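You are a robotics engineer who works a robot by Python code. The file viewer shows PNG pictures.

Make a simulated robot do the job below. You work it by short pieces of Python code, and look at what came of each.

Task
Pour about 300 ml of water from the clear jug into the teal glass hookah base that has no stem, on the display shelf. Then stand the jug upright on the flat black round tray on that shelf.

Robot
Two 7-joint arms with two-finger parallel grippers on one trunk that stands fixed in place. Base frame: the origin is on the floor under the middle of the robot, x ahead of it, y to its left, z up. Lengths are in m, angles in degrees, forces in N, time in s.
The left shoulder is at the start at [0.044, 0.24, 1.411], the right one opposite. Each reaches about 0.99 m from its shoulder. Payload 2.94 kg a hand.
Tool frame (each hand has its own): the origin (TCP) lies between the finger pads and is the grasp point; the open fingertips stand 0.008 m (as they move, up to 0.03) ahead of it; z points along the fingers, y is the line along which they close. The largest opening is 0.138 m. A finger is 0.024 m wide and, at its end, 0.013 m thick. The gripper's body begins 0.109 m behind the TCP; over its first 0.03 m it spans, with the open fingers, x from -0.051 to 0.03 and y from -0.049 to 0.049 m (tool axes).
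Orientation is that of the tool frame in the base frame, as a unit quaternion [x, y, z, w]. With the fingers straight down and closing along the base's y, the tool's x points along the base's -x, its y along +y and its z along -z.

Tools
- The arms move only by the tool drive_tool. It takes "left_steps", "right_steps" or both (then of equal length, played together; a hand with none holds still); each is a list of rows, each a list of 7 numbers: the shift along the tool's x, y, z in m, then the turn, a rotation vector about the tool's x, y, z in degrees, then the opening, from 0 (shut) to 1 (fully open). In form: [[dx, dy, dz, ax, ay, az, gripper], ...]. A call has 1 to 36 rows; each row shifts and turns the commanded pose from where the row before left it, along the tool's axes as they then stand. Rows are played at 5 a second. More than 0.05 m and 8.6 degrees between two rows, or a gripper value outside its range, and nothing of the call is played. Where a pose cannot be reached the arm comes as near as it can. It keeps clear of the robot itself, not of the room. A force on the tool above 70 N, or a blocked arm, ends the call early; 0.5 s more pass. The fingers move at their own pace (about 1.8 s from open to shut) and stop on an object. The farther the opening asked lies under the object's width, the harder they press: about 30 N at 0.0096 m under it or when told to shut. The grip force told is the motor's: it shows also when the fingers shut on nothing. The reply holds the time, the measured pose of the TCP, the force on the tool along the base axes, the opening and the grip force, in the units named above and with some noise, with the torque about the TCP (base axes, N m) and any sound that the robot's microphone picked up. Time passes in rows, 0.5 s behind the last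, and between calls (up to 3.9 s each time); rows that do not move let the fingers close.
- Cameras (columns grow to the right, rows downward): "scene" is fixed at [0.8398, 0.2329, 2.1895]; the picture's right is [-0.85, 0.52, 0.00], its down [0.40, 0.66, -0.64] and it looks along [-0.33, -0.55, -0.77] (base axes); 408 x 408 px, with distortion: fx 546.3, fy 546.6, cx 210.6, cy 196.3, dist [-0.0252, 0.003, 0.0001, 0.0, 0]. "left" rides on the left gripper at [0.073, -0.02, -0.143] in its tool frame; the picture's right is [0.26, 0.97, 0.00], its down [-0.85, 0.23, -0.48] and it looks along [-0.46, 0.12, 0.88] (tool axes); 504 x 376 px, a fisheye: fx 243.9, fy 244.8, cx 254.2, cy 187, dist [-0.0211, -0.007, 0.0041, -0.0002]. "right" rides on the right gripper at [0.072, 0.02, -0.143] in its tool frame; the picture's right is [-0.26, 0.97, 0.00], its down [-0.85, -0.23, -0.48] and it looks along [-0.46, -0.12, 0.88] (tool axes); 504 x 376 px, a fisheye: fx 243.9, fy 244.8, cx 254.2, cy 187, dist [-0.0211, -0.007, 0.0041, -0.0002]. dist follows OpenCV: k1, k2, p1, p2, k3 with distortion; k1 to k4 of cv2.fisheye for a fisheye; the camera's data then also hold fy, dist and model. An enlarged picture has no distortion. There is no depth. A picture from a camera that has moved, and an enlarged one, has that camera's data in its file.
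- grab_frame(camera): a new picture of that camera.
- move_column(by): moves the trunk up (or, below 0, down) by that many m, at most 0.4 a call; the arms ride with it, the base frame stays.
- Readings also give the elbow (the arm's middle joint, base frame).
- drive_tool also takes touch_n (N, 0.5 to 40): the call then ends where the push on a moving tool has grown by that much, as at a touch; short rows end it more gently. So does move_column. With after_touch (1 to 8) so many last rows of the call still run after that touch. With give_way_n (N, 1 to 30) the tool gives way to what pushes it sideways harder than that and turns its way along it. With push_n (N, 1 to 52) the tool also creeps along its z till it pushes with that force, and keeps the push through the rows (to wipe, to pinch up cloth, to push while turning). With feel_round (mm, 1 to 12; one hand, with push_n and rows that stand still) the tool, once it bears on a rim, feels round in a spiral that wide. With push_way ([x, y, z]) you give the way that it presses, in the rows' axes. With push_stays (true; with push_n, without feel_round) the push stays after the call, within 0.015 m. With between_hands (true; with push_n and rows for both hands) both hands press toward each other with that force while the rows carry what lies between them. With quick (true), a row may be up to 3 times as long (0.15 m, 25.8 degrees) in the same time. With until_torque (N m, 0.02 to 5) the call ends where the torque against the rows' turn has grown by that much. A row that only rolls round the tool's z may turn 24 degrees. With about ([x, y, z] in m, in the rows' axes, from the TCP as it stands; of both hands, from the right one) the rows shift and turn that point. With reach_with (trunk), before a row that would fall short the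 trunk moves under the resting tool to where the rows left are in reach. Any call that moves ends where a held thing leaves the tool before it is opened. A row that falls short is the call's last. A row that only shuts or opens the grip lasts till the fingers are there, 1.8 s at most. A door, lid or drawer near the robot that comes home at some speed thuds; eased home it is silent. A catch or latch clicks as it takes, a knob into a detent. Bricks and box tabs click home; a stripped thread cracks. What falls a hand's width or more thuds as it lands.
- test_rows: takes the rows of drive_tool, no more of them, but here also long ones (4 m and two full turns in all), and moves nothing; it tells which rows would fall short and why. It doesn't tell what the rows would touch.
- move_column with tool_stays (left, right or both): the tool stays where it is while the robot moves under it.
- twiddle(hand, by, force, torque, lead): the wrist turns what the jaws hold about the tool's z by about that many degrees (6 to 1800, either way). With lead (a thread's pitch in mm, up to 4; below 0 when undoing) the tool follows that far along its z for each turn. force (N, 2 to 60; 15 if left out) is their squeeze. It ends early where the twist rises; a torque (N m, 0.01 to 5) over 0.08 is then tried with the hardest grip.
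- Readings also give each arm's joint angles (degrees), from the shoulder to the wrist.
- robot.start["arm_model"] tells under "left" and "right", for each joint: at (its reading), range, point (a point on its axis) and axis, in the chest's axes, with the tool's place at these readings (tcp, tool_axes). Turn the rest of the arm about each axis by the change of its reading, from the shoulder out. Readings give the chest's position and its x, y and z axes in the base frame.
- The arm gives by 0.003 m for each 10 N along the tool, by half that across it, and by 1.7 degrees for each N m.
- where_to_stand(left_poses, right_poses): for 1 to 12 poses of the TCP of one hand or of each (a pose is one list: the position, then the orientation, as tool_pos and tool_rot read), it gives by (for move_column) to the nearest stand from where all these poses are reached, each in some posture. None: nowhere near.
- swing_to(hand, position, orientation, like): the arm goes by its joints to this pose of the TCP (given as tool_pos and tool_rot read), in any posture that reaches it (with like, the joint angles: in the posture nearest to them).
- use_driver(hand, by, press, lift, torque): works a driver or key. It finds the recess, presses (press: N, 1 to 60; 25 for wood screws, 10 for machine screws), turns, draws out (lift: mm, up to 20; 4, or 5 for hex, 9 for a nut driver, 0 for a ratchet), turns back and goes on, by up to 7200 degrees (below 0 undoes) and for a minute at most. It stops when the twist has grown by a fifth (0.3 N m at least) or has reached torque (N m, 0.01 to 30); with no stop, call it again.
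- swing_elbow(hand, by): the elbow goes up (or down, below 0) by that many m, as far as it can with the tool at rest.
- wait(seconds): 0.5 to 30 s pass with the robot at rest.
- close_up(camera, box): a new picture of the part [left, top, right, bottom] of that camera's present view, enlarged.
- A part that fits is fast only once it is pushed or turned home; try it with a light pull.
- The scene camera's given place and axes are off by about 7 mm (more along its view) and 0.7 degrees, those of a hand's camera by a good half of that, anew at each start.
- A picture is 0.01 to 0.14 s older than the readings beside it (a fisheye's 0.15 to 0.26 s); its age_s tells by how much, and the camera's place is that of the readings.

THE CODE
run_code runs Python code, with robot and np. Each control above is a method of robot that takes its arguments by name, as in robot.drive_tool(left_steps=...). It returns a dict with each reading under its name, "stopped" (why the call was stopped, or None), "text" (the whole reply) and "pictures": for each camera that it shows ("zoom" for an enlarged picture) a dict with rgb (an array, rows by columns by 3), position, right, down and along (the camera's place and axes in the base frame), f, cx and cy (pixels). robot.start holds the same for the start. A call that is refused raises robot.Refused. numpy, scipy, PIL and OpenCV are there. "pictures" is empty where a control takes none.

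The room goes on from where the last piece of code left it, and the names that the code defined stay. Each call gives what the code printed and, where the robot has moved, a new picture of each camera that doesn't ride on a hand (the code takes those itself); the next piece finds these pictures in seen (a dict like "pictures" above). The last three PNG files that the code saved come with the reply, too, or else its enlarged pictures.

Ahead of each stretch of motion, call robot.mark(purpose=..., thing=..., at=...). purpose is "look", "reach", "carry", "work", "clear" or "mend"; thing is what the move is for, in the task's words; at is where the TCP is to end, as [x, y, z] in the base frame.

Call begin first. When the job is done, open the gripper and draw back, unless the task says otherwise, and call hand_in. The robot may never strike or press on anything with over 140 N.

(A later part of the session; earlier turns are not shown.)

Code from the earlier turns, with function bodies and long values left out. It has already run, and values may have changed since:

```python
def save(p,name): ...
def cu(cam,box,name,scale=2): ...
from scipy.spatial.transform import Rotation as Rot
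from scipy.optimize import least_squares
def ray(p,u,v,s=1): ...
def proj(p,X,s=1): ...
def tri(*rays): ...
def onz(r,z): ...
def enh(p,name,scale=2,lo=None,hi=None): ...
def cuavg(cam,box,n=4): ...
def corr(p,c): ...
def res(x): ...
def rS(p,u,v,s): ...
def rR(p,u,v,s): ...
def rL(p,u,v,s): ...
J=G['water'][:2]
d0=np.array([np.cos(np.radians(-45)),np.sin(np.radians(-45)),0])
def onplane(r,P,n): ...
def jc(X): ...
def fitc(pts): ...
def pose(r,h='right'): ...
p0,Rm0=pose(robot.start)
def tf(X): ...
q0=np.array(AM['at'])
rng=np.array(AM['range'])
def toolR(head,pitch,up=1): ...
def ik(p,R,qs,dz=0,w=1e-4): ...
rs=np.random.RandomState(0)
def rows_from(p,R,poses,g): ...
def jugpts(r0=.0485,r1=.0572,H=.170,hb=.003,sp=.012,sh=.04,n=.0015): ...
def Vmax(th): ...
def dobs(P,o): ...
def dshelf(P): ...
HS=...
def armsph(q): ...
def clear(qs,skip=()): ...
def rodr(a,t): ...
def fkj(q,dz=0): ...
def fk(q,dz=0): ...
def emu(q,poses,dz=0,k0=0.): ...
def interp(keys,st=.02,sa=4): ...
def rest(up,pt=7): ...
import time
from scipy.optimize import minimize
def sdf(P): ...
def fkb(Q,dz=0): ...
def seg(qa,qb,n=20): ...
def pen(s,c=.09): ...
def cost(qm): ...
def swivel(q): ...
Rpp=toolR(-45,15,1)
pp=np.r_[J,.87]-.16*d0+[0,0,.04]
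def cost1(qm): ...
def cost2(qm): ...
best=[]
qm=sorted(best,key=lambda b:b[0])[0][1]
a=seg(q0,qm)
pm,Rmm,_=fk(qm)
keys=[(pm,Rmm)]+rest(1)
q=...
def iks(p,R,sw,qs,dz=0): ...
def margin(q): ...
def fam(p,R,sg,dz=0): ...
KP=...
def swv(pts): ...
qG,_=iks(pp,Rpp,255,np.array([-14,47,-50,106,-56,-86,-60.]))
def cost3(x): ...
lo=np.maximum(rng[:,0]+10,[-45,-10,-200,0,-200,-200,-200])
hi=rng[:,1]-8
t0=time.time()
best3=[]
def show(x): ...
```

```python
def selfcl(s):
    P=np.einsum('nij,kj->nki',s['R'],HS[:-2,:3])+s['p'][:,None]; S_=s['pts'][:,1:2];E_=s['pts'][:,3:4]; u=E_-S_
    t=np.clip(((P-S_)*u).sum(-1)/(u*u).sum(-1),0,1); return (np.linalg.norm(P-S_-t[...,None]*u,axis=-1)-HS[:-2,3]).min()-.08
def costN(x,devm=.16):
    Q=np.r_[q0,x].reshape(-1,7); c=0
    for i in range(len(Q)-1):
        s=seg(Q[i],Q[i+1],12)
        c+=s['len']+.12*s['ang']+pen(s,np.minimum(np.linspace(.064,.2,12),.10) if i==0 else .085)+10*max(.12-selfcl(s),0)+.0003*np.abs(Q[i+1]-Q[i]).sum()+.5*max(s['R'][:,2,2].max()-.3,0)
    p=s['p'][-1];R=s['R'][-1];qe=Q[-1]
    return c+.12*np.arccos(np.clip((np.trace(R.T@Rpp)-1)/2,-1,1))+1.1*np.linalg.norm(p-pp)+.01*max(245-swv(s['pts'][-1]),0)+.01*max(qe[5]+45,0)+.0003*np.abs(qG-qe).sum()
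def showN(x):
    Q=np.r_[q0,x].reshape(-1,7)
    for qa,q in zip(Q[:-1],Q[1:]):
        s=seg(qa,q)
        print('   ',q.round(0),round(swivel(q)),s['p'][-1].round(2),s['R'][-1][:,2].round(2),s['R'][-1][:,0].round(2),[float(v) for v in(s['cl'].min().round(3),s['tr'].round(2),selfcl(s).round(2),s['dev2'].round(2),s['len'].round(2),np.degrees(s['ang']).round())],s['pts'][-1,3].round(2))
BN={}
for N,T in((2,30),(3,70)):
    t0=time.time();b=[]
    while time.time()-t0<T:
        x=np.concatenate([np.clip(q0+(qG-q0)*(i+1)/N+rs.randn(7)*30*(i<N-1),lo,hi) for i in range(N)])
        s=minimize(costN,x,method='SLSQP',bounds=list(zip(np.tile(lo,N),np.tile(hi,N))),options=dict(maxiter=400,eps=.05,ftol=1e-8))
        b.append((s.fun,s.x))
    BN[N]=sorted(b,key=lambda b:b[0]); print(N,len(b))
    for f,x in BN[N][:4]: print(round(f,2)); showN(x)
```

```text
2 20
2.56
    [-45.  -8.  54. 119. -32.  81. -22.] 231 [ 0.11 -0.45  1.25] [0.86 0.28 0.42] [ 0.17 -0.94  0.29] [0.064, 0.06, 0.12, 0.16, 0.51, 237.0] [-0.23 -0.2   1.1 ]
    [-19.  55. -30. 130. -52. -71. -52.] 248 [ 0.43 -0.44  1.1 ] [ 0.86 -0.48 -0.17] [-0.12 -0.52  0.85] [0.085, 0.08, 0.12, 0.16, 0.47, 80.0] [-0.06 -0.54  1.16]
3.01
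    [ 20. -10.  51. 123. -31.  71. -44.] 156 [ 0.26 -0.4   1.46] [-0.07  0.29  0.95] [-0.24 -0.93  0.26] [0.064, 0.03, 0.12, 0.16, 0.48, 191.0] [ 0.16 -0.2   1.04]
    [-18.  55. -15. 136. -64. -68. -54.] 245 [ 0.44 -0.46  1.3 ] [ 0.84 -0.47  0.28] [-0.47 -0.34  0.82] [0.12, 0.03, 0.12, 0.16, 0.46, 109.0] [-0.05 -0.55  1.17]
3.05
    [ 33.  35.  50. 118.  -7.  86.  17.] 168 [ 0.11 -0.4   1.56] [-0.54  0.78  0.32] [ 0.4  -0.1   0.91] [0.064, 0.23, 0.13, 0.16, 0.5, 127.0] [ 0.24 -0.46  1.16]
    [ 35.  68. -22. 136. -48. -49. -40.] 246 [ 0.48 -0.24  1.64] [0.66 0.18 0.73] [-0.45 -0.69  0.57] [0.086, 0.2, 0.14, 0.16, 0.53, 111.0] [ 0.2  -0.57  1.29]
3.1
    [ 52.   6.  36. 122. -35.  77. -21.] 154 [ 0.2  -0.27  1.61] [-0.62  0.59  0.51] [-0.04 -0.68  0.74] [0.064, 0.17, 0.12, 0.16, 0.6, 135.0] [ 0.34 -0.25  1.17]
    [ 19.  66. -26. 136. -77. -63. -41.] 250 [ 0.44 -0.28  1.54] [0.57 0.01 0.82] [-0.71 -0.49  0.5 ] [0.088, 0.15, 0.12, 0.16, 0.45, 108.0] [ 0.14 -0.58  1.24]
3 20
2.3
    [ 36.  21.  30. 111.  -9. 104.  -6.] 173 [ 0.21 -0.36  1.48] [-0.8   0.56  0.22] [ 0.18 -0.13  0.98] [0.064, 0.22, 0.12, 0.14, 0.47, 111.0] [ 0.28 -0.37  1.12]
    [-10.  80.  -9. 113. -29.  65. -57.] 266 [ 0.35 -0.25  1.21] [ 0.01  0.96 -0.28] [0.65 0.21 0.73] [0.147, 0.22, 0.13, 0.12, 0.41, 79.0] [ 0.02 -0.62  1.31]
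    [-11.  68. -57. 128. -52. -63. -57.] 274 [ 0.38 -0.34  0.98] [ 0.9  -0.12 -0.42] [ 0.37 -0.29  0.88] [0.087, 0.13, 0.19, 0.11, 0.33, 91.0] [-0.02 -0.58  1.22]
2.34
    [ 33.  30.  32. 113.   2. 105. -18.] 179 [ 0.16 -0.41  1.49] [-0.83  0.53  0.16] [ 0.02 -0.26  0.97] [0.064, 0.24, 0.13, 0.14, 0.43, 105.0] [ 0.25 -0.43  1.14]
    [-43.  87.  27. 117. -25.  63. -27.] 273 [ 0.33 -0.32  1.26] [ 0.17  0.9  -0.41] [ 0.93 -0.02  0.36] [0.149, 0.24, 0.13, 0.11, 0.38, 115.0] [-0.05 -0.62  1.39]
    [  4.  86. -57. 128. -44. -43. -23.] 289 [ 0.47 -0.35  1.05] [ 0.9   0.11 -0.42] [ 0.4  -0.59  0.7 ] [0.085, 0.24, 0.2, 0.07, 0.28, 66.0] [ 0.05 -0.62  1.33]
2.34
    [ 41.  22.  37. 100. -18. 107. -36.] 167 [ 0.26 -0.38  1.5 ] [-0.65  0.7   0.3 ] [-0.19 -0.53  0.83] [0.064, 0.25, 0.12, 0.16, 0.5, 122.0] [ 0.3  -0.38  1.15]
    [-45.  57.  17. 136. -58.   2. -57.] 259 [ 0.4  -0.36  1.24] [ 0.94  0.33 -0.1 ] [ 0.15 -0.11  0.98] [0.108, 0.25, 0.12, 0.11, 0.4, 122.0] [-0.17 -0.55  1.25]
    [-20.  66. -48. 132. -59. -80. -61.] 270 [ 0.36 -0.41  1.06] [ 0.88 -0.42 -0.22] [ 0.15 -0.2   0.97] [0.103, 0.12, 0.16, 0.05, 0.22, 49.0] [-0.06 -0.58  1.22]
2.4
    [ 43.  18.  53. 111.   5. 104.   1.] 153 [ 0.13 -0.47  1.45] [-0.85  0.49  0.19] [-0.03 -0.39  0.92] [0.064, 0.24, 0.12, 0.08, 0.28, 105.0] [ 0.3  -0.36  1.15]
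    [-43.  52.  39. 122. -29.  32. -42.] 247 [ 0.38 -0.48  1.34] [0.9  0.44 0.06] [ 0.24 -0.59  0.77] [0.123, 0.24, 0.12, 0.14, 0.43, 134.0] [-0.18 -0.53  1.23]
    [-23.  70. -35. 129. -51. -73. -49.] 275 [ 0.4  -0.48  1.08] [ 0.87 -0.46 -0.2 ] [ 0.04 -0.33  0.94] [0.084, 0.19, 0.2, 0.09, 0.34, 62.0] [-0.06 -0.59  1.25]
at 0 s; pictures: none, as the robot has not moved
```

```python
M=np.array([.6385,-.4725,1.0857]); PIT=8; GH=.068
def pourpose(head,th,lipoff,lipz):
    d=np.array([np.cos(np.radians(head)),np.sin(np.radians(head)),0]);Z=np.array([0,0,1.]);t=np.radians(th)
    rad=d*np.cos(t)-Z*np.sin(t);axs=d*np.sin(t)+Z*np.cos(t)
    return M+d*lipoff+Z*lipz-.071*rad-(.170-GH)*axs,toolR(head,PIT+th)
def job(hp):
    Rg=toolR(-45,PIT); pg=np.r_[J,.8005+GH]; T=np.array([.329,-.653,.803+GH])
    return [(pg-.16*d0+[0,0,.03],Rg),(pg,Rg),(pg+[-.01,.01,.05],toolR(hp-20,PIT)),(pg+[0,.02,.14],toolR(hp,PIT+5)),pourpose(hp,40,-.03,.045),pourpose(hp,65,-.012,.025),pourpose(hp,40,-.03,.045),(pg+[0,.02,.14],toolR(hp,PIT+5)),(pg+[-.05,0,.05],toolR(hp-20,PIT)),(T+[0,0,.03],toolR(-40,PIT)),(T,toolR(-40,PIT)),(T-.14*toolR(-40,0)[:,2]+[0,0,.02],toolR(-40,PIT))]
for qm in([4,7,19,134,67,105,71],[-8,16,10,132,80,100,71]):
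 qm=np.array(qm,float); a=seg(q0,qm); pm,Rmm,_=fk(qm); print(qm,swivel(qm),pm,Rmm[:,2],Rmm[:,0],a['cl'].round(2),a['dev2'])
 for hp in(28,):
  for k0 in(0,.1):
    print(' hp',hp,'k0',k0); keys=[(pm,Rmm)]+job(hp); q=qm
    for ka,kb in zip(keys[:-1],keys[1:]):
        qs,er=emu(q,interp([ka,kb],.01,2),k0=k0/2); q=qs[-1]; print('   ',q.round(0),round(swivel(q)),er.max().round(4),np.abs(qs[:,5]).min().round(),clear(qs[::3],skip=('jug','handle')))
```

```text
[  4.   7.  19. 134.  67. 105.  71.] 185.20005953416043 [ 0.1724 -0.5793  1.2539] [-0.7083 -0.6929  0.1347] [-0.3409  0.5029  0.7943] [0.06 0.07 0.07 0.08 0.09 0.1  0.1  0.11 0.11 0.12 0.12 0.13 0.13 0.14 0.15 0.16 0.17 0.18 0.2  0.2 ] 0.11273964584365495
 hp 28 k0 0
    [-28.  21. -15. 118. 109.  59.  92.] 213 0.0 59.0 {'trunk': 0.057, 'shelf': 0.095, 'teal': 0.145, 'pole': 0.201}
    [-12.  28.  -7.  96. 119.  50.  95.] 229 0.0 50.0 {'teal': 0.035, 'shelf': 0.045, 'amber': 0.133, 'hm2': 0.133}
    [-18.  63. -29.  92.  64.  33. 172.] 287 0.0006 18.0 {'teal': 0.033, 'shelf': 0.04, 'hm2': 0.094, 'amber': 0.114}
    [ 24.  92. -89.  96.  67.  54. 172.] 326 0.0527 35.0 {'black1': 0.072, 'shelf': 0.088, 'amber': 0.092, 'hm2': 0.094}
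    [ 28. 106. -74. 124.  34.  -8. 172.] 306 0.4333 5.0 {'amber': 0.06, 'black1': 0.071, 'teal': 0.084, 'hm2': 0.096}
    [ 68. 101. -80. 109. 102. -55. 172.] 292 0.0027 21.0 {'amber': 0.057, 'hm2': 0.09, 'red': 0.107, 'teal': 0.114}
    [ 58. 109. -86. 112. 127. -19. 142.] 307 0.0 19.0 {'amber': 0.059, 'hm2': 0.09, 'red': 0.114, 'teal': 0.114}
    [-20.  67.   3.  87. 162. -37.  77.] 279 0.1175 17.0 {'amber': 0.066, 'hm2': 0.07, 'black1': 0.072, 'teal': 0.12}
    [-26.  46.  11.  86. 163. -29.  62.] 266 0.0 29.0 {'black1': 0.07, 'shelf': 0.088, 'amber': 0.095, 'hm2': 0.096}
    [-29.   8.  33. 102. 159.   2.  44.] 222 0.0 0.0 {'black1': 0.064, 'shelf': 0.079, 'hm2': 0.106, 'trunk': 0.136}
    [-26.   6.  35.  97. 157.  -3.  44.] 219 0.0 1.0 {'black1': 0.056, 'shelf': 0.059, 'trunk': 0.12, 'hm1': 0.17}
    [-43.  -7.  32. 111. 158. -10.  42.] 232 0.0 3.0 {'black1': 0.06, 'shelf': 0.06, 'trunk': 0.089, 'hm1': 0.179}
 hp 28 k0 0.1
    [-30.  16. -11. 118. 107.  53.  90.] 206 0.0 53.0 {'trunk': 0.024, 'shelf': 0.095, 'teal': 0.145, 'pole': 0.201}
    [-13.  22.  -1.  97. 116.  44.  91.] 220 0.0 44.0 {'teal': 0.035, 'shelf': 0.045, 'trunk': 0.125, 'amber': 0.133}
    [-18.  24.  27.  93. 110. -37.  97.] 227 0.0 5.0 {'teal': 0.033, 'shelf': 0.04, 'hm2': 0.094, 'amber': 0.114}
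    [-16.  39.  28.  95. 112. -54. 108.] 234 0.0 38.0 {'black1': 0.072, 'shelf': 0.088, 'amber': 0.092, 'hm2': 0.093}
    [-13.  69.  16. 112.  85. -59. 161.] 253 0.0 49.0 {'black1': 0.071, 'amber': 0.072, 'hm2': 0.093, 'teal': 0.122}
    [ 14.  80.  -7. 107.  85. -82. 172.] 258 0.0092 60.0 {'amber': 0.056, 'hm2': 0.09, 'red': 0.108, 'teal': 0.112}
    [-12.  69.  16. 112.  85. -59. 161.] 252 0.0071 59.0 {'amber': 0.058, 'hm2': 0.09, 'teal': 0.113, 'red': 0.114}
    [-15.  38.  30.  95. 109. -56. 109.] 231 0.0 51.0 {'amber': 0.071, 'black1': 0.074, 'hm2': 0.093, 'teal': 0.12}
    [-19.  19.  35.  94. 106. -45.  97.] 222 0.0 45.0 {'black1': 0.07, 'shelf': 0.088, 'amber': 0.095, 'hm2': 0.096}
    [-14. -12.  46. 108.  56. -14. 126.] 188 0.0 14.0 {'trunk': -0.006, 'black1': 0.064, 'shelf': 0.079, 'hm2': 0.106}
    [-18.  -7.  41. 103.  66.  -7. 120.] 196 0.0 7.0 {'trunk': -0.0, 'black1': 0.056, 'shelf': 0.059, 'hm1': 0.17}
    [-46.  -2.  15. 117.  76.  13. 121.] 238 0.0 0.0 {'trunk': 0.022, 'black1': 0.06, 'shelf': 0.06, 'hm1': 0.179}
[ -8.  16.  10. 132.  80. 100.  71.] 201.05427043452974 [ 0.2261 -0.611   1.2324] [-0.4026 -0.8576  0.3201] [-0.2273  0.4324  0.8726] [0.06 0.06 0.07 0.08 0.09 0.09 0.09 0.09 0.09 0.1  0.1  0.1  0.11 0.12 0.14 0.15 0.17 0.17 0.18 0.17] 0.17110117946028605
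 hp 28 k0 0
    [-27.  26. -18. 118. 111.  64.  94.] 219 0.0 64.0 {'shelf': 0.111, 'trunk': 0.126, 'teal': 0.151, 'black1': 0.207}
    [-11.  31. -11.  96. 121.  54.  98.] 235 0.0 54.0 {'teal': 0.035, 'shelf': 0.045, 'amber': 0.133, 'hm2': 0.133}
    [-17.  64. -30.  92.  66.  34. 171.] 288 0.0 23.0 {'teal': 0.033, 'shelf': 0.04, 'hm2': 0.094, 'amber': 0.114}
    [ 24.  92. -89.  96.  67.  54. 172.] 326 0.0527 35.0 {'black1': 0.072, 'shelf': 0.088, 'amber': 0.092, 'hm2': 0.094}
    [ 28. 106. -74. 124.  34.  -8. 172.] 306 0.4333 5.0 {'amber': 0.06, 'black1': 0.071, 'teal': 0.084, 'hm2': 0.096}
    [ 68. 101. -80. 109. 102. -55. 172.] 292 0.0027 21.0 {'amber': 0.057, 'hm2': 0.09, 'red': 0.107, 'teal': 0.114}
    [ 58. 109. -86. 112. 127. -19. 142.] 307 0.0 19.0 {'amber': 0.059, 'hm2': 0.09, 'red': 0.114, 'teal': 0.114}
    [-20.  67.   3.  87. 162. -37.  77.] 279 0.1175 17.0 {'amber': 0.066, 'hm2': 0.07, 'black1': 0.072, 'teal': 0.12}
    [-26.  46.  11.  86. 163. -29.  62.] 266 0.0 29.0 {'black1': 0.07, 'shelf': 0.088, 'amber': 0.095, 'hm2': 0.096}
    [-29.   8.  33. 102. 159.   2.  44.] 222 0.0 0.0 {'black1': 0.064, 'shelf': 0.079, 'hm2': 0.106, 'trunk': 0.136}
    [-26.   6.  35.  97. 157.  -3.  44.] 219 0.0 1.0 {'black1': 0.056, 'shelf': 0.059, 'trunk': 0.12, 'hm1': 0.17}
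    [-43.  -7.  32. 111. 158. -10.  42.] 232 0.0 3.0 {'black1': 0.06, 'shelf': 0.06, 'trunk': 0.089, 'hm1': 0.179}
 hp 28 k0 0.1
    [-29.  18. -12. 118. 108.  55.  90.] 208 0.0 55.0 {'trunk': 0.095, 'shelf': 0.111, 'teal': 0.151, 'black1': 0.207}
    [-13.  23.  -2.  97. 117.  45.  92.] 222 0.0 45.0 {'teal': 0.035, 'shelf': 0.045, 'trunk': 0.13, 'amber': 0.133}
    [-18.  63. -29.  92.  64.  33. 172.] 287 0.0001 6.0 {'teal': 0.033, 'shelf': 0.04, 'hm2': 0.094, 'amber': 0.114}
    [ 24.  92. -89.  96.  67.  54. 172.] 326 0.0526 35.0 {'black1': 0.072, 'shelf': 0.088, 'amber': 0.092, 'hm2': 0.094}
    [ -28.  147.  -32.  126. -128.  -64.   81.] 357 0.7439 10.0 {'amber': 0.06, 'black1': 0.071, 'hm2': 0.082, 'teal': 0.083}
    [ -48.  147.   -2.   89. -164.  -35.  113.] 353 0.098 30.0 {'amber': 0.067, 'hm2': 0.073, 'teal': 0.118, 'hm1': 0.142}
    [ -50.  132.    7.   93. -156.  -25.   82.] 337 0.0828 25.0 {'amber': 0.066, 'hm2': 0.077, 'teal': 0.115, 'hm1': 0.147}
    [ -12.   81.  -21.   80. -163.  -41.   53.] 301 0.7273 25.0 {'amber': 0.05, 'black1': 0.073, 'hm2': 0.093, 'teal': 0.097}
    [ -20.   65.  -20.   75. -142.  -40.   25.] 297 0.0 39.0 {'black1': 0.07, 'shelf': 0.088, 'amber': 0.095, 'hm2': 0.096}
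    [-33.  32.   2.  86. -96. -34. -38.] 254 0.0 32.0 {'black1': 0.064, 'shelf': 0.079, 'hm2': 0.106, 'teal': 0.148}
    [-30.  33.  -1.  80. -99. -37. -32.] 257 0.0 35.0 {'black1': 0.056, 'shelf': 0.059, 'hm1': 0.17, 'hm2': 0.18}
    [ -46.   30.   -8.   95. -101.  -48.  -34.] 280 0.0 38.0 {'black1': 0.06, 'shelf': 0.06, 'hm1': 0.179, 'hm2': 0.189}
at 0 s; pictures: none, as the robot has not moved
```

```python
def costN(x):
    Q=np.r_[q0,x].reshape(-1,7); c=0
    for i in range(len(Q)-1):
        s=seg(Q[i],Q[i+1],12)
        c+=s['len']+.12*s['ang']+pen(s,np.minimum(np.linspace(.06,.16,12),.09) if i==0 else .08)+10*max(.12-selfcl(s),0)+.0002*np.linalg.norm(Q[i+1]-Q[i])+.5*max(s['R'][:,2,2].max()-.3,0)
    p=s['p'][-1];R=s['R'][-1];qe=Q[-1]
    return c+.12*np.arccos(np.clip((np.trace(R.T@Rpp)-1)/2,-1,1))+1.0*np.linalg.norm(p-pp)+.01*max(245-swv(s['pts'][-1]),0)+.01*max(qe[5]+35,0)+.01*max(qe[4]+10,0)
seed=np.array([4,7,19,134,67,105,71, -35,5,0,130,110,20,70, -30,25,-20,120,-60,-35,-70.])
t0=time.time();b=[]
while time.time()-t0<90:
    x=np.clip(seed+rs.randn(21)*12*(len(b)>0),np.tile(lo,3),np.tile(hi,3))
    s=minimize(lambda y:costN(y*60),x/60,method='SLSQP',bounds=list(zip(np.tile(lo,3)/60,np.tile(hi,3)/60)),options=dict(maxiter=300,eps=1e-4,ftol=1e-8))
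    b.append((s.fun,s.x*60))
BN[3]=sorted(b,key=lambda b:b[0]); print(len(b))
for f,x in BN[3][:6]: print(round(f,2)); showN(x)
```

```text
56
1.81
    [ 65.  12.  65. 105.  18. 104.  35.] 129 [ 0.17 -0.54  1.4 ] [-0.97  0.2  -0.11] [-0.15 -0.17  0.97] [0.064, 0.25, 0.13, 0.03, 0.14, 84.0] [ 0.39 -0.29  1.25]
    [-42.  32.  50. 103. -23.  96. -58.] 236 [ 0.15 -0.5   1.29] [0.56 0.79 0.23] [ 0.23 -0.42  0.88] [0.08, 0.2, 0.13, 0.08, 0.2, 132.0] [-0.22 -0.44  1.16]
    [-44.  34.  -6. 128. -56. -35. -83.] 245 [ 0.35 -0.48  1.04] [ 0.88 -0.4  -0.27] [ 0.19 -0.22  0.96] [0.079, 0.18, 0.13, 0.12, 0.38, 87.0] [-0.22 -0.43  1.15]
1.81
    [ 51.  15.  60. 105.   6. 107.  14.] 142 [ 0.15 -0.5   1.43] [-0.88  0.44  0.15] [-0.02 -0.36  0.93] [0.064, 0.25, 0.12, 0.06, 0.22, 102.0] [ 0.34 -0.33  1.18]
    [-45.  57.  27. 101. -13. 103. -51.] 260 [ 0.18 -0.45  1.28] [0.13 0.97 0.22] [ 0.74 -0.24  0.62] [0.08, 0.25, 0.12, 0.08, 0.23, 90.0] [-0.17 -0.55  1.26]
    [-45.  35. -19. 125. -62. -35. -62.] 246 [ 0.32 -0.39  0.97] [ 0.88 -0.25 -0.4 ] [ 0.22 -0.53  0.82] [0.082, 0.13, 0.12, 0.13, 0.4, 105.0] [-0.23 -0.43  1.16]
1.96
    [ 26.   4.  35. 136.  68. 106.  41.] 169 [ 0.17 -0.58  1.27] [-0.78 -0.56 -0.28] [-0.39  0.08  0.92] [0.064, 0.13, 0.13, 0.07, 0.19, 83.0] [ 0.21 -0.28  1.06]
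    [-43.  -7.  40. 136. 136.   2. -56.] 221 [ 0.23 -0.62  1.11] [ 0.69 -0.7   0.18] [ 0.66  0.51 -0.56] [0.082, 0.03, 0.13, 0.11, 0.32, 165.0] [-0.21 -0.2   1.09]
    [-45.  31.  -2. 131. -23. -35. -54.] 245 [ 0.33 -0.5   0.99] [ 0.81 -0.31 -0.5 ] [-0.16 -0.93  0.33] [0.08, 0.07, 0.24, 0.07, 0.24, 175.0] [-0.23 -0.41  1.15]
1.99
    [ 24.   1.  34. 136.  66. 105.  36.] 167 [ 0.17 -0.57  1.26] [-0.79 -0.57 -0.24] [-0.29 -0.    0.96] [0.064, 0.11, 0.13, 0.07, 0.21, 87.0] [ 0.2  -0.26  1.05]
    [-36.  -4.  31. 136. 123.  18. -47.] 208 [ 0.28 -0.61  1.1 ] [ 0.62 -0.77  0.16] [ 0.74  0.49 -0.47] [0.108, 0.03, 0.13, 0.1, 0.3, 151.0] [-0.18 -0.22  1.06]
    [-44.  33. -10. 126. -45. -35. -58.] 245 [ 0.33 -0.46  0.98] [ 0.83 -0.33 -0.44] [ 0.04 -0.76  0.65] [0.08, 0.06, 0.25, 0.09, 0.3, 204.0] [-0.22 -0.42  1.15]
2.0
    [  1.   0.  26. 136.  70. 100.  59.] 179 [ 0.13 -0.59  1.22] [-0.73 -0.68  0.1 ] [-0.14  0.29  0.94] [0.064, 0.04, 0.15, 0.1, 0.27, 110.0] [ 0.05 -0.26  1.01]
    [-40.  -5.  42. 136. 132.   1. -42.] 219 [ 0.24 -0.63  1.13] [ 0.7  -0.68  0.23] [ 0.7   0.58 -0.41] [0.087, 0.03, 0.15, 0.08, 0.24, 144.0] [-0.2  -0.21  1.08]
    [-45.  32.  -1. 131. -17. -35. -42.] 245 [ 0.33 -0.5   0.99] [ 0.81 -0.27 -0.53] [-0.28 -0.96  0.06] [0.08, 0.07, 0.24, 0.07, 0.26, 167.0] [-0.23 -0.42  1.15]
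2.02
    [ 40.   2.  44. 136.  65. 107. -21.] 156 [ 0.18 -0.57  1.27] [-0.73 -0.46 -0.5 ] [ 0.05 -0.77  0.64] [0.064, 0.16, 0.16, 0.05, 0.17, 97.0] [ 0.29 -0.25  1.11]
    [-39.  -3.  17. 136. 106.  40. -83.] 203 [ 0.24 -0.6   1.06] [ 0.42 -0.9   0.08] [ 0.3   0.05 -0.95] [0.113, 0.03, 0.16, 0.11, 0.33, 154.0] [-0.19 -0.22  1.07]
    [-40.  32. -14. 115. -62. -35. -51.] 245 [ 0.34 -0.46  0.93] [ 0.84 -0.38 -0.39] [ 0.09 -0.62  0.78] [0.08, 0.06, 0.26, 0.14, 0.41, 185.0] [-0.21 -0.42  1.13]
at 0 s; pictures: none, as the robot has not moved
```

```python
from scipy.interpolate import CubicSpline,PchipInterpolator
def jobA(hp=-18):
    Rg=toolR(-45,PIT); pg=np.r_[J,.8005+GH]; T=np.array([.329,-.653,.803+GH])
    return [(pg-.16*d0+[0,0,.03],Rg),(pg,Rg),(pg+[0,0.02,.12],toolR(-38,PIT+3)),pourpose(hp,40,-.03,.045),pourpose(hp,67,-.012,.025),pourpose(hp,30,-.03,.045),(pg+[-.03,.03,.12],toolR(-38,PIT)),(T+[0,0,.03],toolR(-42,PIT)),(T,toolR(-42,PIT)),(T-.14*toolR(-42,0)[:,2]+[0,0,.02],toolR(-42,PIT))]
for f,x in BN[3][:2]:
    Q=np.r_[q0,x].reshape(-1,7)
    Qs=np.concatenate([Q[i]+(Q[i+1]-Q[i])*np.linspace(0,1,8)[1:,None] for i in range(3)])
    P_,R_,_=fkb(Qs); seq=list(zip(P_,R_))
    t=robot.test_rows(right_steps=rows_from(p0,Rm0,seq+jobA(),1)); print(t['text'])
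    for k0 in(0,.05):
        qs,er=emu(q0,interp([(p0,Rm0)]+seq+jobA()[:1],.01,2),k0=k0); print(np.c_[qs[::14].round(0),er[::14].round(3)],qs[-1].round(0))
print(t.keys())
```

```text
right hand would fall short: row 19 (row 19: the arm would meet the robot's body; short by 0.019 m and 6.0 degrees; another posture of the arm reaches the last pose; with reach_with the robot looks for a place from which the rows are in reach)
[[ 121.      37.      84.     113.      53.      88.      51.       0.   ]
 [ 111.      29.      82.     110.      38.      88.      51.       0.   ]
 [ 100.      22.      83.     107.      24.      90.      54.       0.   ]
 [  88.      13.      85.     104.      10.      96.      57.       0.   ]
 [  77.      14.      91.     102.      -4.      98.      53.       0.   ]
 [  68.      18.      97.     100.     -17.     104.      48.       0.   ]
 [  57.      23.     102.      98.     -30.     113.      41.       0.   ]
 [  32.      21.      94.      99.     -35.     115.      16.       0.011]
 [  -2.      21.      80.     100.     -40.     115.     -17.       0.008]
 [  -5.      14.      76.     103.     -60.     108.     -29.       0.   ]
 [  -3.       2.      74.     109.     -85.      94.     -39.       0.   ]
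 [  -2.     -15.      72.     119.    -107.      77.     -51.       0.   ]
 [ -22.     -23.      49.     128.    -120.      43.     -53.       0.015]
 [ -32.      -9.      12.     102.    -117.     -20.     -57.       0.   ]] [ -30.   -8.   11.   97. -120.  -26.  -54.]
[[ 121.      37.      84.     113.      53.      88.      51.       0.   ]
 [ 112.      29.      83.     110.      37.      87.      53.       0.   ]
 [ 102.      22.      84.     107.      23.      89.      55.       0.   ]
 [  88.      13.      86.     103.       9.      96.      58.       0.   ]
 [  76.      13.      90.     102.      -3.      98.      52.       0.   ]
 [  64.      17.      93.     100.     -15.     103.      44.       0.   ]
 [  49.      20.      94.      99.     -26.     109.      31.       0.   ]
 [  31.      21.      93.      99.     -35.     115.      15.       0.005]
 [  -3.      21.      80.     100.     -40.     115.     -18.       0.005]
 [ -12.      16.      70.     103.     -56.     101.     -33.       0.   ]
 [ -15.       7.      60.     109.     -76.      80.     -41.       0.   ]
 [ -20.      -5.      51.     118.     -98.      57.     -46.       0.   ]
 [ -27.     -19.      43.     128.    -121.      37.     -46.       0.   ]
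 [ -32.      -9.      13.     102.    -118.     -20.     -56.       0.   ]] [ -30.   -8.   11.   97. -119.  -27.  -54.]
right hand would fall short: row 21, 22, 23, 24, 25, 26, 27, 28 (row 21: the arm would meet the robot's body; short by 0.016 m and 11.0 degrees; another posture of the arm reaches the last pose; with reach_with the robot looks for a place from which the rows are in reach)
[[ 121.      37.      84.     113.      52.      88.      50.       0.   ]
 [ 111.      31.      82.     110.      35.      87.      48.       0.   ]
 [ 101.      25.      83.     107.      19.      90.      48.       0.   ]
 [  90.      18.      86.     104.       4.      97.      48.       0.   ]
 [  78.      14.      90.     102.     -10.     106.      49.       0.   ]
 [  67.      20.      92.     100.     -23.     113.      50.       0.   ]
 [  37.      21.      77.      99.     -28.     115.      30.       0.02 ]
 [  -3.      26.      56.      99.     -31.     115.      -1.       0.016]
 [ -16.      23.      48.     101.     -49.     109.     -15.       0.   ]
 [ -20.      12.      46.     105.     -72.      96.     -23.       0.   ]
 [ -25.      -3.      43.     112.     -96.      78.     -31.       0.   ]
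 [ -29.     -22.      41.     121.    -112.      58.     -40.       0.   ]
 [ -40.     -23.      23.     120.    -119.      20.     -47.       0.   ]
 [ -29.     -12.      15.      98.    -127.     -23.     -49.       0.   ]] [ -29.  -12.   15.   98. -127.  -23.  -49.]
[[ 121.      37.      84.     113.      52.      88.      50.       0.   ]
 [ 113.      31.      83.     110.      34.      86.      49.       0.   ]
 [ 102.      25.      84.     107.      18.      89.      49.       0.   ]
 [  91.      18.      86.     104.       4.      96.      48.       0.   ]
 [  77.      14.      88.     102.      -9.     106.      46.       0.   ]
 [  61.      19.      86.     100.     -21.     111.      43.       0.   ]
 [  36.      21.      76.      99.     -28.     115.      28.       0.014]
 [  -4.      27.      55.      99.     -30.     115.      -2.       0.012]
 [ -20.      26.      45.     101.     -46.     106.     -19.       0.   ]
 [ -27.      19.      37.     105.     -65.      86.     -27.       0.   ]
 [ -33.       9.      30.     112.     -86.      61.     -31.       0.   ]
 [ -40.      -2.      23.     120.    -108.      38.     -29.       0.   ]
 [ -42.     -16.      19.     121.    -129.      16.     -31.       0.   ]
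 [ -29.     -14.      18.      98.    -133.     -20.     -44.       0.   ]] [ -29.  -14.   18.   98. -133.  -20.  -44.]
dict_keys(['stopped', 'text', 'right hand would fall short', 'pictures'])
at 0 s; pictures: scene
```

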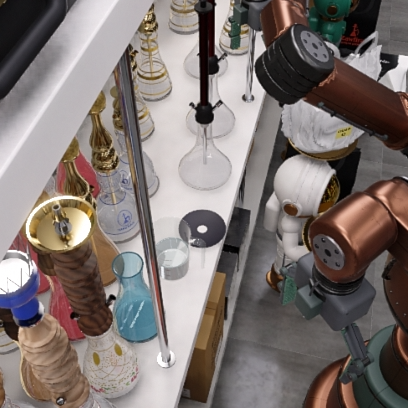

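```python
def pathX(y,n=16):
    ts=np.arange(1,n+1)/n
    return [(p0+(y[:3]-p0)*(1-(1-t)**1.5)*[1,1,0]+np.array([0,0,(y[2]-p0[2])*t]),toolR(180+(y[3]-180)*t,90+(y[4]-90)*(1-(1-t)**y[5]))) for t in ts]
def costS(qa,qe):
    s=seg(qa,qe,12); p=s['p'][-1];R=s['R'][-1]
    return s['len']+.12*s['ang']+pen(s,.085)+10*max(.10-selfcl(s),0)+.12*np.arccos(np.clip((np.trace(R.T@Rpp)-1)/2,-1,1))+1.05*np.linalg.norm(p-pp)+.01*max(250-swv(s['pts'][-1]),0)+.01*max(qe[5]+45,0)+.01*max(qe[4]+10,0)
cands=[];t0=time.time()
while time.time()-t0<100:
    y=np.array([rs.uniform(.1,.4),rs.uniform(-.55,-.3),rs.uniform(1.0,1.45),rs.uniform(20,110),rs.uniform(-20,40),rs.uniform(1,3.5)])
    qs,er=emu(q0,pathX(y,24),k0=.03)
    if er.max()>.002 or min(margin(q) for q in qs)<2: continue
    cl=min(seg(q,q+.01,2)['cl'][0] for q in qs[1:])
    if cl<.06: continue
    s=minimize(lambda v:costS(qs[-1],v*60),np.array([-25,45,-25,125,-55,-55,-60.])/60,method='SLSQP',bounds=list(zip(lo/60,hi/60)),options=dict(maxiter=80,eps=1e-4))
    ps=[(p0,Rm0)]+pathX(y); L=sum(np.linalg.norm(a[0]-b[0])+.12*Rot.from_matrix(a[1].T@b[1]).magnitude() for a,b in zip(ps[:-1],ps[1:]))
    cands.append((L+s.fun,y,qs[-1],s.x*60,cl,min(margin(q) for q in qs)))
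cands.sort(key=lambda c:c[0]); print(len(cands))
for c,y,qa,q,cl,mg in cands[:10]:
    s=seg(qa,q); print(round(c,2),y.round(2),qa.round(0),round(cl,3),round(mg))
    print('   ',q.round(0),round(swivel(q)),s['p'][-1].round(2),s['R'][-1][:,2].round(2),s['R'][-1][:,0].round(2),[float(v) for v in(s['cl'].min().round(3),s['tr'].round(2),selfcl(s).round(2),s['dev2'].round(2),s['len'].round(2),np.degrees(s['ang']).round())])
```

```text
14
3.23 [  0.12  -0.45   1.22 109.08  34.24   1.53] [ 85.  30. 104. 123.  34. 112. 100.] 0.088 3
    [ 28. -10. 137. 136. -10. -36. 155.] 168 [-0.27 -0.58  1.06] [-0.65 -0.72 -0.26] [ 0.12 -0.43  0.9 ] [0.116, 0.03, 0.12, 0.16, 0.62, 177.0]
3.6 [ 0.14 -0.4   1.11 95.1  38.39  1.56] [ 80.  26. 121. 133.  57. 110. 112.] 0.094 5
    [ -1.  -2. 136. 136. -12. -44. 164.] 182 [-0.44 -0.54  1.25] [-0.81 -0.58  0.03] [ 0.29 -0.35  0.89] [0.139, 0.03, 0.11, 0.16, 0.78, 195.0]
3.62 [  0.14  -0.44   1.05 109.99  37.5    1.84] [ 75.  24. 126. 122.  62. 104. 111.] 0.089 11
    [ 17.  -4. 139. 136.  -3. -38.  60.] 173 [-0.35 -0.58  1.13] [-0.71 -0.7  -0.12] [ 0.68 -0.61 -0.41] [0.123, 0.04, 0.15, 0.16, 0.64, 204.0]
3.69 [ 0.12 -0.46  1.   94.04 39.34  3.03] [ 68.  34. 134. 117.  70. 106. 119.] 0.085 9
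    [ 22.  -7. 139. 127. -10. -15. 164.] 171 [-0.33 -0.59  1.11] [-0.71 -0.7   0.04] [ 0.23 -0.18  0.96] [0.087, 0.03, 0.15, 0.16, 0.62, 174.0]
3.84 [  0.13  -0.41   1.2  108.8   38.56   2.51] [ 85.  23. 104. 132.  39. 111. 100.] 0.091 4
    [  7.  -5. 106. 129. -22.  -8. -16.] 175 [-0.16 -0.73  1.29] [-0.3  -0.85  0.42] [-0.61 -0.17 -0.77] [0.129, 0.03, 0.1, 0.16, 0.64, 246.0]
4.18 [ 0.17 -0.41  1.07 91.11 38.92  1.27] [ 79.  28. 127. 129.  64. 109. 120.] 0.093 6
    [ 17.  -6. 130. 129. -22.   3.  -5.] 171 [-0.28 -0.62  1.27] [-0.54 -0.69  0.47] [-0.52 -0.17 -0.84] [0.145, 0.03, 0.12, 0.16, 0.65, 247.0]
4.43 [ 0.1  -0.51  1.04 67.64 34.13  1.58] [ 66.  55. 140. 113.  65. 113. 130.] 0.062 2
    [ 96.  15. 134. 136. -10.   7. 121.] 65 [ 0.03 -0.61  1.15] [-0.73 -0.6  -0.32] [-0.28 -0.16  0.95] [0.085, 0.23, 0.14, 0.16, 0.42, 155.0]
4.59 [  0.16  -0.42   1.03 109.73  31.99   1.12] [ 75.  23. 129. 116.  60. 107. 116.] 0.091 8
    [ 42.  37. 125. 134. -61. -16. -50.] 121 [-0.31 -0.57  1.35] [-0.96 -0.24  0.17] [-0.29  0.67 -0.68] [0.11, 0.23, 0.15, 0.16, 0.66, 261.0]
4.6 [ 0.18 -0.44  1.05 62.66 39.6   1.26] [ 77.  40. 137. 131.  77. 111. 135.] 0.09 4
    [-11.  -3. 138. 113. -34. -30. -20.] 188 [-0.56 -0.51  1.23] [-0.91 -0.39  0.12] [-0.39  0.75 -0.53] [0.157, 0.04, 0.13, 0.16, 0.97, 331.0]
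4.64 [ 0.19 -0.5   1.   58.8  38.96  1.29] [ 71.  48. 144. 116.  82. 110. 145.] 0.076 3
    [ -1.  -2. 139.  99. -25.  -5. 164.] 183 [-0.51 -0.59  1.08] [-0.78 -0.62  0.07] [ 0.47 -0.51  0.72] [0.094, 0.03, 0.15, 0.16, 0.86, 222.0]
at 0 s; pictures: none, as the robot has not moved
```

```python
x=BN[3][0][1]; Q=np.r_[q0,x].reshape(-1,7)
Qs=np.concatenate([Q[i]+(Q[i+1]-Q[i])*np.linspace(0,1,8)[1:,None] for i in range(3)])
P_,R_,_=fkb(Qs); seq=list(zip(P_,R_))
def hpr(R):
    h=np.degrees(np.arctan2(R[1,2],R[0,2]));p=-np.degrees(np.arcsin(R[2,2])); B=toolR(h,p).T@R
    return np.array([h,p,np.degrees(np.arctan2(B[1,0],B[0,0]))])
for i,(p,R) in enumerate(seq): print(i+1,p.round(3),hpr(R).round())
def bestswing(qa,n=4):
    b=None
    for k in range(n):
        s=minimize(lambda v:costS(qa,v*60),np.clip(np.array([-25,45,-15,125,-55,-55,-60.])+rs.randn(7)*15*(k>0),lo,hi)/60,method='SLSQP',bounds=list(zip(lo/60,hi/60)),options=dict(maxiter=150,eps=1e-4))
        if b is None or s.fun<b.fun:b=s
    q=b.x*60;s=seg(qa,q)
    print('   ',round(b.fun,2),q.round(0),round(swivel(q)),s['p'][-1].round(2),hpr(s['R'][-1]).round(),[float(v) for v in(s['cl'].min().round(3),s['tr'].round(2),selfcl(s).round(2),s['dev2'].round(2),s['len'].round(2),np.degrees(s['ang']).round())])
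    return q
for k in(10,12,14,16,17,18):
    qs,er=emu(q0,interp([(p0,Rm0)]+seq[:k],.01,2),k0=.03); print(k,qs[-1].round(0),round(swivel(qs[-1]))); bestswing(qs[-1])
```

```text
1 [ 0.166 -0.646  1.384] [177.  78.  -5.]
2 [ 0.154 -0.631  1.389] [176.  66.  -7.]
3 [ 0.147 -0.615  1.396] [175.  54.  -9.]
4 [ 0.145 -0.597  1.402] [174.  42. -11.]
5 [ 0.148 -0.578  1.406] [172.  30. -12.]
6 [ 0.156 -0.558  1.406] [170.  18. -12.]
7 [ 0.167 -0.537  1.402] [168.   7. -11.]
8 [ 0.139 -0.535  1.41 ] [159. -11. -16.]
9 [ 0.127 -0.527  1.419] [147. -26. -17.]
10 [ 0.13  -0.518  1.423] [129. -38. -11.]
11 [ 0.143 -0.509  1.414] [105. -43.   2.]
12 [ 0.156 -0.504  1.389] [ 81. -39.  15.]
13 [ 0.161 -0.501  1.347] [ 64. -28.  23.]
14 [ 0.149 -0.501  1.294] [ 55. -14.  26.]
15 [ 0.232 -0.501  1.254] [ 42. -11.  30.]
16 [ 0.297 -0.499  1.206] [31. -5. 32.]
17 [ 0.343 -0.496  1.155] [20.  1. 31.]
18 [ 0.369 -0.493  1.11 ] [ 9.  7. 27.]
19 [ 0.377 -0.49   1.074] [-2. 11. 21.]
20 [ 0.369 -0.487  1.052] [-13.  14.  14.]
21 [ 0.345 -0.484  1.042] [-25.  16.   7.]
10 [ 59.  19.  96. 100. -22. 106.  41.] 115
    1.65 [-45.  41.  45. 136. -72. -43.  -0.] 242 [ 0.24 -0.63  1.5 ] [-46. -43.  66.] [0.085, 0.24, 0.13, 0.16, 0.42, 146.0]
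12 [ 34.  21.  94.  99. -35. 115.  18.] 141
    1.37 [-45.  49.  35. 136. -75. -45. -22.] 250 [ 0.31 -0.57  1.47] [-32. -39.  35.] [0.085, 0.23, 0.15, 0.16, 0.4, 110.0]
14 [ -8.  21.  78. 100. -42. 115. -23.] 190
    0.98 [-45.  41.   3. 136. -68. -45. -65.] 250 [ 0.35 -0.52  1.21] [-30.  -5.  11.] [0.138, 0.19, 0.1, 0.16, 0.41, 89.0]
16 [-10.  10.  68. 106. -69.  94. -36.] 194
    0.66 [-44.  36. -11. 121. -76. -45. -62.] 250 [ 0.33 -0.49  1.03] [-31.   8.   7.] [0.085, 0.12, 0.18, 0.14, 0.35, 68.0]
17 [-11.   4.  64. 110. -81.  83. -40.] 194
    0.58 [-44.  36.  -9. 125. -73. -45. -64.] 250 [ 0.33 -0.49  1.06] [-31.   8.   9.] [0.115, 0.08, 0.2, 0.12, 0.27, 58.0]
18 [-13.  -3.  60. 114. -92.  73. -44.] 193
    0.5 [-43.  34.  -8. 117. -89. -45. -53.] 250 [ 0.33 -0.5   1.04] [-32.   1.   5.] [0.099, 0.04, 0.21, 0.1, 0.22, 47.0]
at 0 s; pictures: none, as the robot has not moved
```

```python
Rpp=toolR(-45,15,-1); pp=np.r_[J,.87]-.13*d0+[0,0,.05]
def hpr(R):
    h=np.degrees(np.arctan2(R[1,2],R[0,2]));p=-np.degrees(np.arcsin(R[2,2])); B=toolR(h,p,-1).T@R
    return np.array([h,p,np.degrees(np.arctan2(B[1,0],B[0,0]))])
def showN(x):
    Q=np.r_[q0,x].reshape(-1,7)
    for qa,q in zip(Q[:-1],Q[1:]):
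        s=seg(qa,q)
        print('   ',q.round(0),round(swivel(q)),s['p'][-1].round(2),hpr(s['R'][-1]).round(),[float(v) for v in(s['cl'].min().round(3),s['tr'].round(2),selfcl(s).round(2),s['dev2'].round(2),s['len'].round(2),np.degrees(s['ang']).round())],s['pts'][-1,3].round(2))
BB={}
for N,T,seed,sg in((2,35,[-20,0,40,130,30,70,50,-35,35,-15,125,-55,-45,120.],25),(3,65,[10,7,25,134,67,100,30, -35,0,20,130,80,20,0, -35,30,-15,120,-55,-35,115.],20)):
    t0=time.time();b=[]
    while time.time()-t0<T:
        x=np.clip(np.array(seed)+rs.randn(7*N)*sg*(len(b)>0),np.tile(lo,N),np.tile(hi,N))
        s=minimize(lambda y:costN(y*60),x/60,method='SLSQP',bounds=list(zip(np.tile(lo,N)/60,np.tile(hi,N)/60)),options=dict(maxiter=300,eps=1e-4,ftol=1e-8))
        b.append((s.fun,s.x*60))
    BB[N]=sorted(b,key=lambda b:b[0]); print(N,len(b))
    for f,x in BB[N][:5]: print(round(f,2)); showN(x)
```

```text
2 43
2.01
    [-33.  16.  58. 107. -30. 107.   3.] 221 [ 0.11 -0.45  1.26] [  58.  -17. -104.] [0.064, 0.17, 0.12, 0.16, 0.5, 205.0] [-0.18 -0.36  1.09]
    [-44.  33.  -6. 126. -66. -35.  83.] 245 [ 0.34 -0.48  1.05] [-25.  12. -15.] [0.105, 0.18, 0.12, 0.14, 0.42, 124.0] [-0.22 -0.42  1.15]
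2.01
    [-39.  10.  60. 104. -32. 102.  38.] 227 [ 0.09 -0.48  1.23] [ 40. -17. -58.] [0.064, 0.14, 0.12, 0.16, 0.51, 230.0] [-0.22 -0.32  1.1 ]
    [-42.  32.  -5. 121. -67. -35.  98.] 245 [ 0.35 -0.51  1.03] [-28.  12.  -3.] [0.08, 0.16, 0.16, 0.13, 0.39, 96.0] [-0.22 -0.42  1.14]
2.02
    [-44.   3.  61. 103. -33.  96.  67.] 232 [ 0.06 -0.5   1.21] [ 26. -17. -23.] [0.064, 0.11, 0.12, 0.15, 0.49, 246.0] [-0.24 -0.27  1.11]
    [-45.  30.  -3. 124. -61. -35.  93.] 245 [ 0.33 -0.51  1.03] [-30.  15.  -2.] [0.081, 0.13, 0.14, 0.12, 0.37, 71.0] [-0.23 -0.41  1.15]
2.02
    [-40.   7.  66. 104. -32.  95.  65.] 226 [ 0.08 -0.51  1.24] [ 29. -17. -32.] [0.064, 0.13, 0.12, 0.15, 0.48, 242.0] [-0.22 -0.3   1.1 ]
    [-44.  31.  -2. 122. -65. -35. 100.] 245 [ 0.33 -0.53  1.04] [-31.  12.   0.] [0.079, 0.15, 0.14, 0.12, 0.4, 77.0] [-0.22 -0.41  1.14]
2.02
    [-45.   3.  59. 104. -33.  94.  71.] 233 [ 0.07 -0.5   1.2 ] [ 25. -17. -16.] [0.064, 0.12, 0.12, 0.16, 0.51, 248.0] [-0.24 -0.27  1.11]
    [-45.  30.  -4. 124. -61. -35.  95.] 245 [ 0.33 -0.51  1.02] [-30.  15.  -0.] [0.08, 0.14, 0.14, 0.11, 0.37, 70.0] [-0.23 -0.41  1.15]
3 31
1.66
    [ 23.   6.  35. 136.  68. 106.  39.] 171 [ 0.16 -0.59  1.27] [-145.   13. -165.] [0.064, 0.13, 0.13, 0.07, 0.19, 86.0] [ 0.2  -0.29  1.05]
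    [-36.  -8.  46. 134. 135.   3. -22.] 214 [ 0.23 -0.65  1.13] [-51. -14.  91.] [0.081, 0.03, 0.13, 0.1, 0.29, 133.0] [-0.18 -0.2   1.07]
    [-45.  31.   5. 128. -33. -35.  85.] 245 [ 0.32 -0.57  1.03] [-31.  22.  13.] [0.08, 0.05, 0.25, 0.07, 0.22, 101.0] [-0.23 -0.42  1.15]
1.66
    [ 56.   2.  52. 136.  68. 107.  20.] 144 [ 0.22 -0.57  1.28] [-142.   46. -176.] [0.064, 0.2, 0.14, 0.04, 0.16, 59.0] [ 0.35 -0.23  1.19]
    [-31.  -4.  44. 134. 132.  14. -13.] 209 [ 0.24 -0.68  1.14] [-57. -13. 101.] [0.093, 0.03, 0.14, 0.12, 0.33, 139.0] [-0.16 -0.23  1.05]
    [-45.  31.   2. 126. -43. -35.  98.] 245 [ 0.33 -0.56  1.03] [-32.  19.  16.] [0.081, 0.05, 0.26, 0.08, 0.26, 109.0] [-0.23 -0.41  1.15]
1.67
    [ 15.  -1.  32. 136.  66.  99.  53.] 171 [ 0.15 -0.58  1.25] [-142.    2. -160.] [0.064, 0.06, 0.14, 0.08, 0.23, 97.0] [ 0.14 -0.25  1.03]
    [-38.  -3.  46. 136. 135.  11.  -6.] 219 [ 0.21 -0.67  1.15] [-54. -14. 105.] [0.08, 0.03, 0.14, 0.08, 0.23, 118.0] [-0.2  -0.23  1.07]
    [-44.  31.   3. 124. -47. -35. 100.] 246 [ 0.33 -0.57  1.03] [-34.  18.  14.] [0.08, 0.08, 0.25, 0.07, 0.25, 111.0] [-0.22 -0.42  1.15]
1.7
    [  4.   3.  28. 136.  74. 100.  73.] 181 [ 0.15 -0.61  1.24] [-136.   -3. -144.] [0.064, 0.07, 0.15, 0.09, 0.25, 106.0] [ 0.08 -0.28  1.01]
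    [-34.  -8.  43. 132. 114.   2.  -1.] 212 [ 0.24 -0.65  1.11] [-48. -13.  94.] [0.098, 0.03, 0.15, 0.08, 0.25, 131.0] [-0.17 -0.2   1.06]
    [-44.  32.   3. 128. -32. -35.  90.] 245 [ 0.33 -0.56  1.03] [-29.  23.  18.] [0.08, 0.04, 0.26, 0.06, 0.2, 96.0] [-0.22 -0.42  1.15]
1.72
    [ 43.  -2.  43. 134.  62. 103.  34.] 153 [ 0.21 -0.56  1.28] [-145.   28. -171.] [0.064, 0.15, 0.13, 0.06, 0.19, 71.0] [ 0.3  -0.22  1.12]
    [-27.  -2.  47. 126. 124.  -3. -26.] 207 [ 0.29 -0.67  1.13] [-44. -17.  78.] [0.108, 0.03, 0.13, 0.12, 0.36, 149.0] [-0.13 -0.25  1.04]
    [-42.  38.   4. 125. -36. -35.  93.] 248 [ 0.36 -0.58  1.05] [-29.  19.  13.] [0.08, 0.05, 0.27, 0.06, 0.19, 89.0] [-0.2  -0.46  1.16]
at 0 s; pictures: none, as the robot has not moved
```

```python
from scipy.ndimage import gaussian_filter1d
from scipy.spatial.transform import Slerp
Rpp=toolR(-45,12,1); pp=np.r_[J,.87]-.15*d0+[0,0,.04]
def hpr(R):
    h=np.degrees(np.arctan2(R[1,2],R[0,2]));p=-np.degrees(np.arcsin(R[2,2])); B=toolR(h,p).T@R
    return np.array([h,p,np.degrees(np.arctan2(B[1,0],B[0,0]))])
def smooth(keys,vs=.03,va=7.,sig=1.5,ramp=2.5,n=None):
    d=[keys[0]]+interp(keys,vs/20,va/20); P=np.array([k[0] for k in d]); Qt=Rot.from_matrix(np.array([k[1] for k in d])).as_quat()
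    for i in range(1,len(Qt)):
        if Qt[i]@Qt[i-1]<0: Qt[i]*=-1
    A=np.c_[P,Qt]; m=min(int(sig*20*4)+1,len(A)-1)
    A2=np.r_[2*A[0]-A[m:0:-1],A,2*A[-1]-A[-2:-m-2:-1]] if m<len(A)-1 else np.r_[2*A[0]-A[m:0:-1],A,2*A[-1]-A[-2::-1]]
    A=gaussian_filter1d(A2,sig*20,axis=0,truncate=min(4,m/(sig*20)))[m:m+len(A)]; P=A[:,:3]; Rr=Rot.from_quat(A[:,3:])
    s=np.r_[0,np.cumsum(np.maximum(np.linalg.norm(np.diff(P,axis=0),axis=1)/vs,np.degrees((Rr[:-1].inv()*Rr[1:]).magnitude())/va)+1e-9)]
    n=n or int(np.ceil(s[-1]+ramp)); t=np.arange(n)+.5; v=np.minimum(1,np.minimum(t,n-t)/ramp); u=np.cumsum(v)/v.sum()*s[-1]; u=np.minimum(u,s[-1])
    out=list(zip(np.stack([np.interp(u,s,P[:,i]) for i in range(3)],1),Slerp(s,Rr)(u).as_matrix())); out[-1]=keys[-1]
    return out
def Rh(h,p,r=0): return toolR(h,p)@Rot.from_euler('z',r,degrees=True).as_matrix()
def handcl(poses):
    return np.array([(sdf(HS[:,:3]@R.T+p)-HS[:,3]).min() for p,R in poses])
opts={}
for nm,ks in {'a':[((.16,-.54,1.40),(168,7,-11)),((.15,-.5,1.42),(135,-36,-11)),((.16,-.49,1.39),(81,-40,12)),((.19,-.49,1.28),(50,-14,20)),((.33,-.48,1.15),(18,2,20))],
  'b':[((.17,-.53,1.40),(165,7,-8)),((.17,-.46,1.41),(130,-28,-5)),((.19,-.44,1.38),(81,-30,5)),((.24,-.44,1.27),(48,-12,10)),((.33,-.45,1.14),(18,2,10))],
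  'c':[((.17,-.52,1.39),(165,10,-5)),((.18,-.44,1.38),(130,-22,0)),((.21,-.41,1.34),(81,-22,0)),((.26,-.42,1.24),(48,-8,0)),((.33,-.44,1.13),(18,2,0))]}.items():
    ps=smooth([(p0,Rm0)]+[(np.array(p),Rh(*o)) for p,o in ks],vs=.035,va=8.2,ramp=2); opts[nm]=ps
    t=robot.test_rows(right_steps=rows_from(p0,Rm0,ps,1)[:36]); qs,er=emu(q0,interp([(p0,Rm0)]+ps,.01,2),k0=.03)
    print(nm,len(ps),t['text'],handcl(ps).round(2),qs[-1].round()); bestswing(qs[-1],2)
```

```text
a 34 every row is in reach [0.06 0.07 0.08 0.09 0.1  0.11 0.1  0.09 0.08 0.08 0.08 0.08 0.08 0.08 0.09 0.1  0.12 0.14 0.11 0.1  0.09 0.08 0.09 0.09 0.1  0.11 0.13 0.14 0.15
 0.16 0.17 0.18 0.17 0.16] [ -7.  -2.  71. 114. -86.  89. -50.]
    0.58 [-43.  35.  -9. 114. -94. -45. -46.] 254 [ 0.32 -0.49  1.03] [-29.  -0.   5.] [0.085, 0.04, 0.18, 0.13, 0.3, 49.0]
b 32 every row is in reach [0.06 0.07 0.08 0.09 0.1  0.11 0.09 0.08 0.08 0.08 0.08 0.08 0.08 0.08 0.09 0.11 0.13 0.14 0.12 0.11 0.11 0.11 0.12 0.12 0.13 0.15 0.16 0.17 0.19
 0.19 0.17 0.16] [ -6.  -8.  71. 118. -88.  91. -62.]
    1.44 [ -42.   32.   -8.  111. -101.  -44.  -51.] 251 [ 0.33 -0.48  1.02] [-29.  -2.  -4.] [0.085, 0.0, 0.17, 0.13, 0.31, 49.0]
c 32 right hand would fall short: row 15, 16, 17, 18, 19, 20, 21, 22, 23, 24, 25, 26, 27, 28, 29, 30, 31, 32 (row 15: joint 6 at its end (1 is at the shoulder); short by 0.006 m and 4.0 degrees; another posture of the arm reaches the last pose; with reach_with the robot looks for a place from which the rows are in reach) [0.06 0.07 0.09 0.1  0.11 0.12 0.1  0.09 0.09 0.09 0.09 0.08 0.08 0.09 0.09 0.11 0.13 0.15 0.14 0.12 0.12 0.12 0.12 0.13 0.13 0.14 0.16 0.17 0.19
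 0.19 0.17 0.16] [-13.  -8.  64. 118. -85.  84. -74.]
    1.29 [-42.  33. -10. 113. -99. -45. -49.] 251 [ 0.33 -0.47  1.03] [-28.  -2.   0.] [0.085, 0.01, 0.17, 0.11, 0.27, 47.0]
at 0 s; pictures: scene
```

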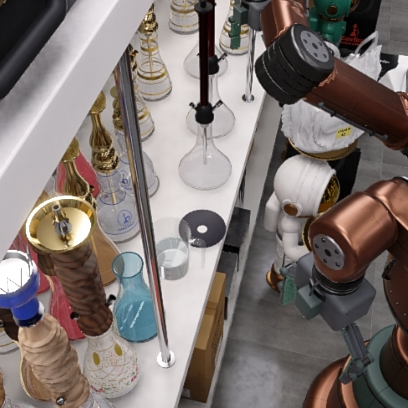

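```python
def st(r):
    p,R=pose(r); q=np.array(r['right_joint angles'])
    print('t',r['time'],'stop',r['stopped'],'p',p,'hpr',hpr(R).round(1),'F',r['right_ft_force'],'T',r['right_ft_torque'],'gap',r['right_finger_gap'],r['right_grip_force'],'\n   q',q,'sw',round(swivel(q)),'elbow',r['right_elbow'],'chest',r['chest position'])
ps=opts['a']
robot.mark(purpose='reach',thing='clear jug',at=[float(J[0]),float(J[1]),.869])
r=robot.drive_tool(right_steps=rows_from(p0,Rm0,ps,1)); st(r); CMD=ps[-1]; print(CMD[0],hpr(CMD[1]),r['pictures'].keys()); print(r['text'])
qa=np.array(r['right_joint angles']); chP=np.array(r['chest position']); print(fk(qa)[0])
r1=r; R1=robot.grab_frame(camera='right')['pictures']['right']; enh(R1,'a.png',2.5)
```

```text
t 7.5 stop None p [ 0.3299 -0.4811  1.1477] hpr [18.2  1.9 19.8] F [0.1, 0.8, 0.2] T [-0.01, -0.06, -0.03] gap 0.138 0.0 
   q [-12.3  -0.3  65.  114.1 -82.5  83.4 -51.4] sw 194 elbow [-0.0494, -0.2733, 1.0106] chest [0.0028, 0.0002, 1.3831]
[ 0.33 -0.48  1.15] [18.  2. 20.] dict_keys([])
time: 7.5
left_tool_pos: [0.5098, -0.0003, 1.4147]
left_tool_rot: [0.001, 1.0, -0.001, 0.0]
left_ft_force: [-0.1, -0.4, 0.2]
left_ft_torque: [0.01, -0.04, 0.01]
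left_finger_gap: 0.1381
left_grip_force: 0.1
left_joint angles: [112.3, 41.2, -66.5, 93.5, 117.9, -102.1, 81.5]
left_elbow: [0.3696, 0.3188, 1.5808]
right_tool_pos: [0.3299, -0.4811, 1.1477]
right_tool_rot: [0.719, -0.01, 0.658, -0.226]
right_ft_force: [0.1, 0.8, 0.2]
right_ft_torque: [-0.01, -0.06, -0.03]
right_finger_gap: 0.138
right_grip_force: 0.0
right_joint angles: [-12.3, -0.3, 65.0, 114.1, -82.5, 83.4, -51.4]
right_elbow: [-0.0494, -0.2733, 1.0106]
right joints allow a turn about the tool's z of: [330.0, -120.0]
trunk travel left (down, up): [-0.553, 0.181]
chest position: [0.0028, 0.0002, 1.3831]
chest axes: [[1.0, 0.0, -0.0093], [0.0001, 1.0, 0.0004], [0.0093, -0.0004, 1.0]]
[ 0.3293 -0.4803  1.149 ]
at 7 s; pictures: scene, a.png
```

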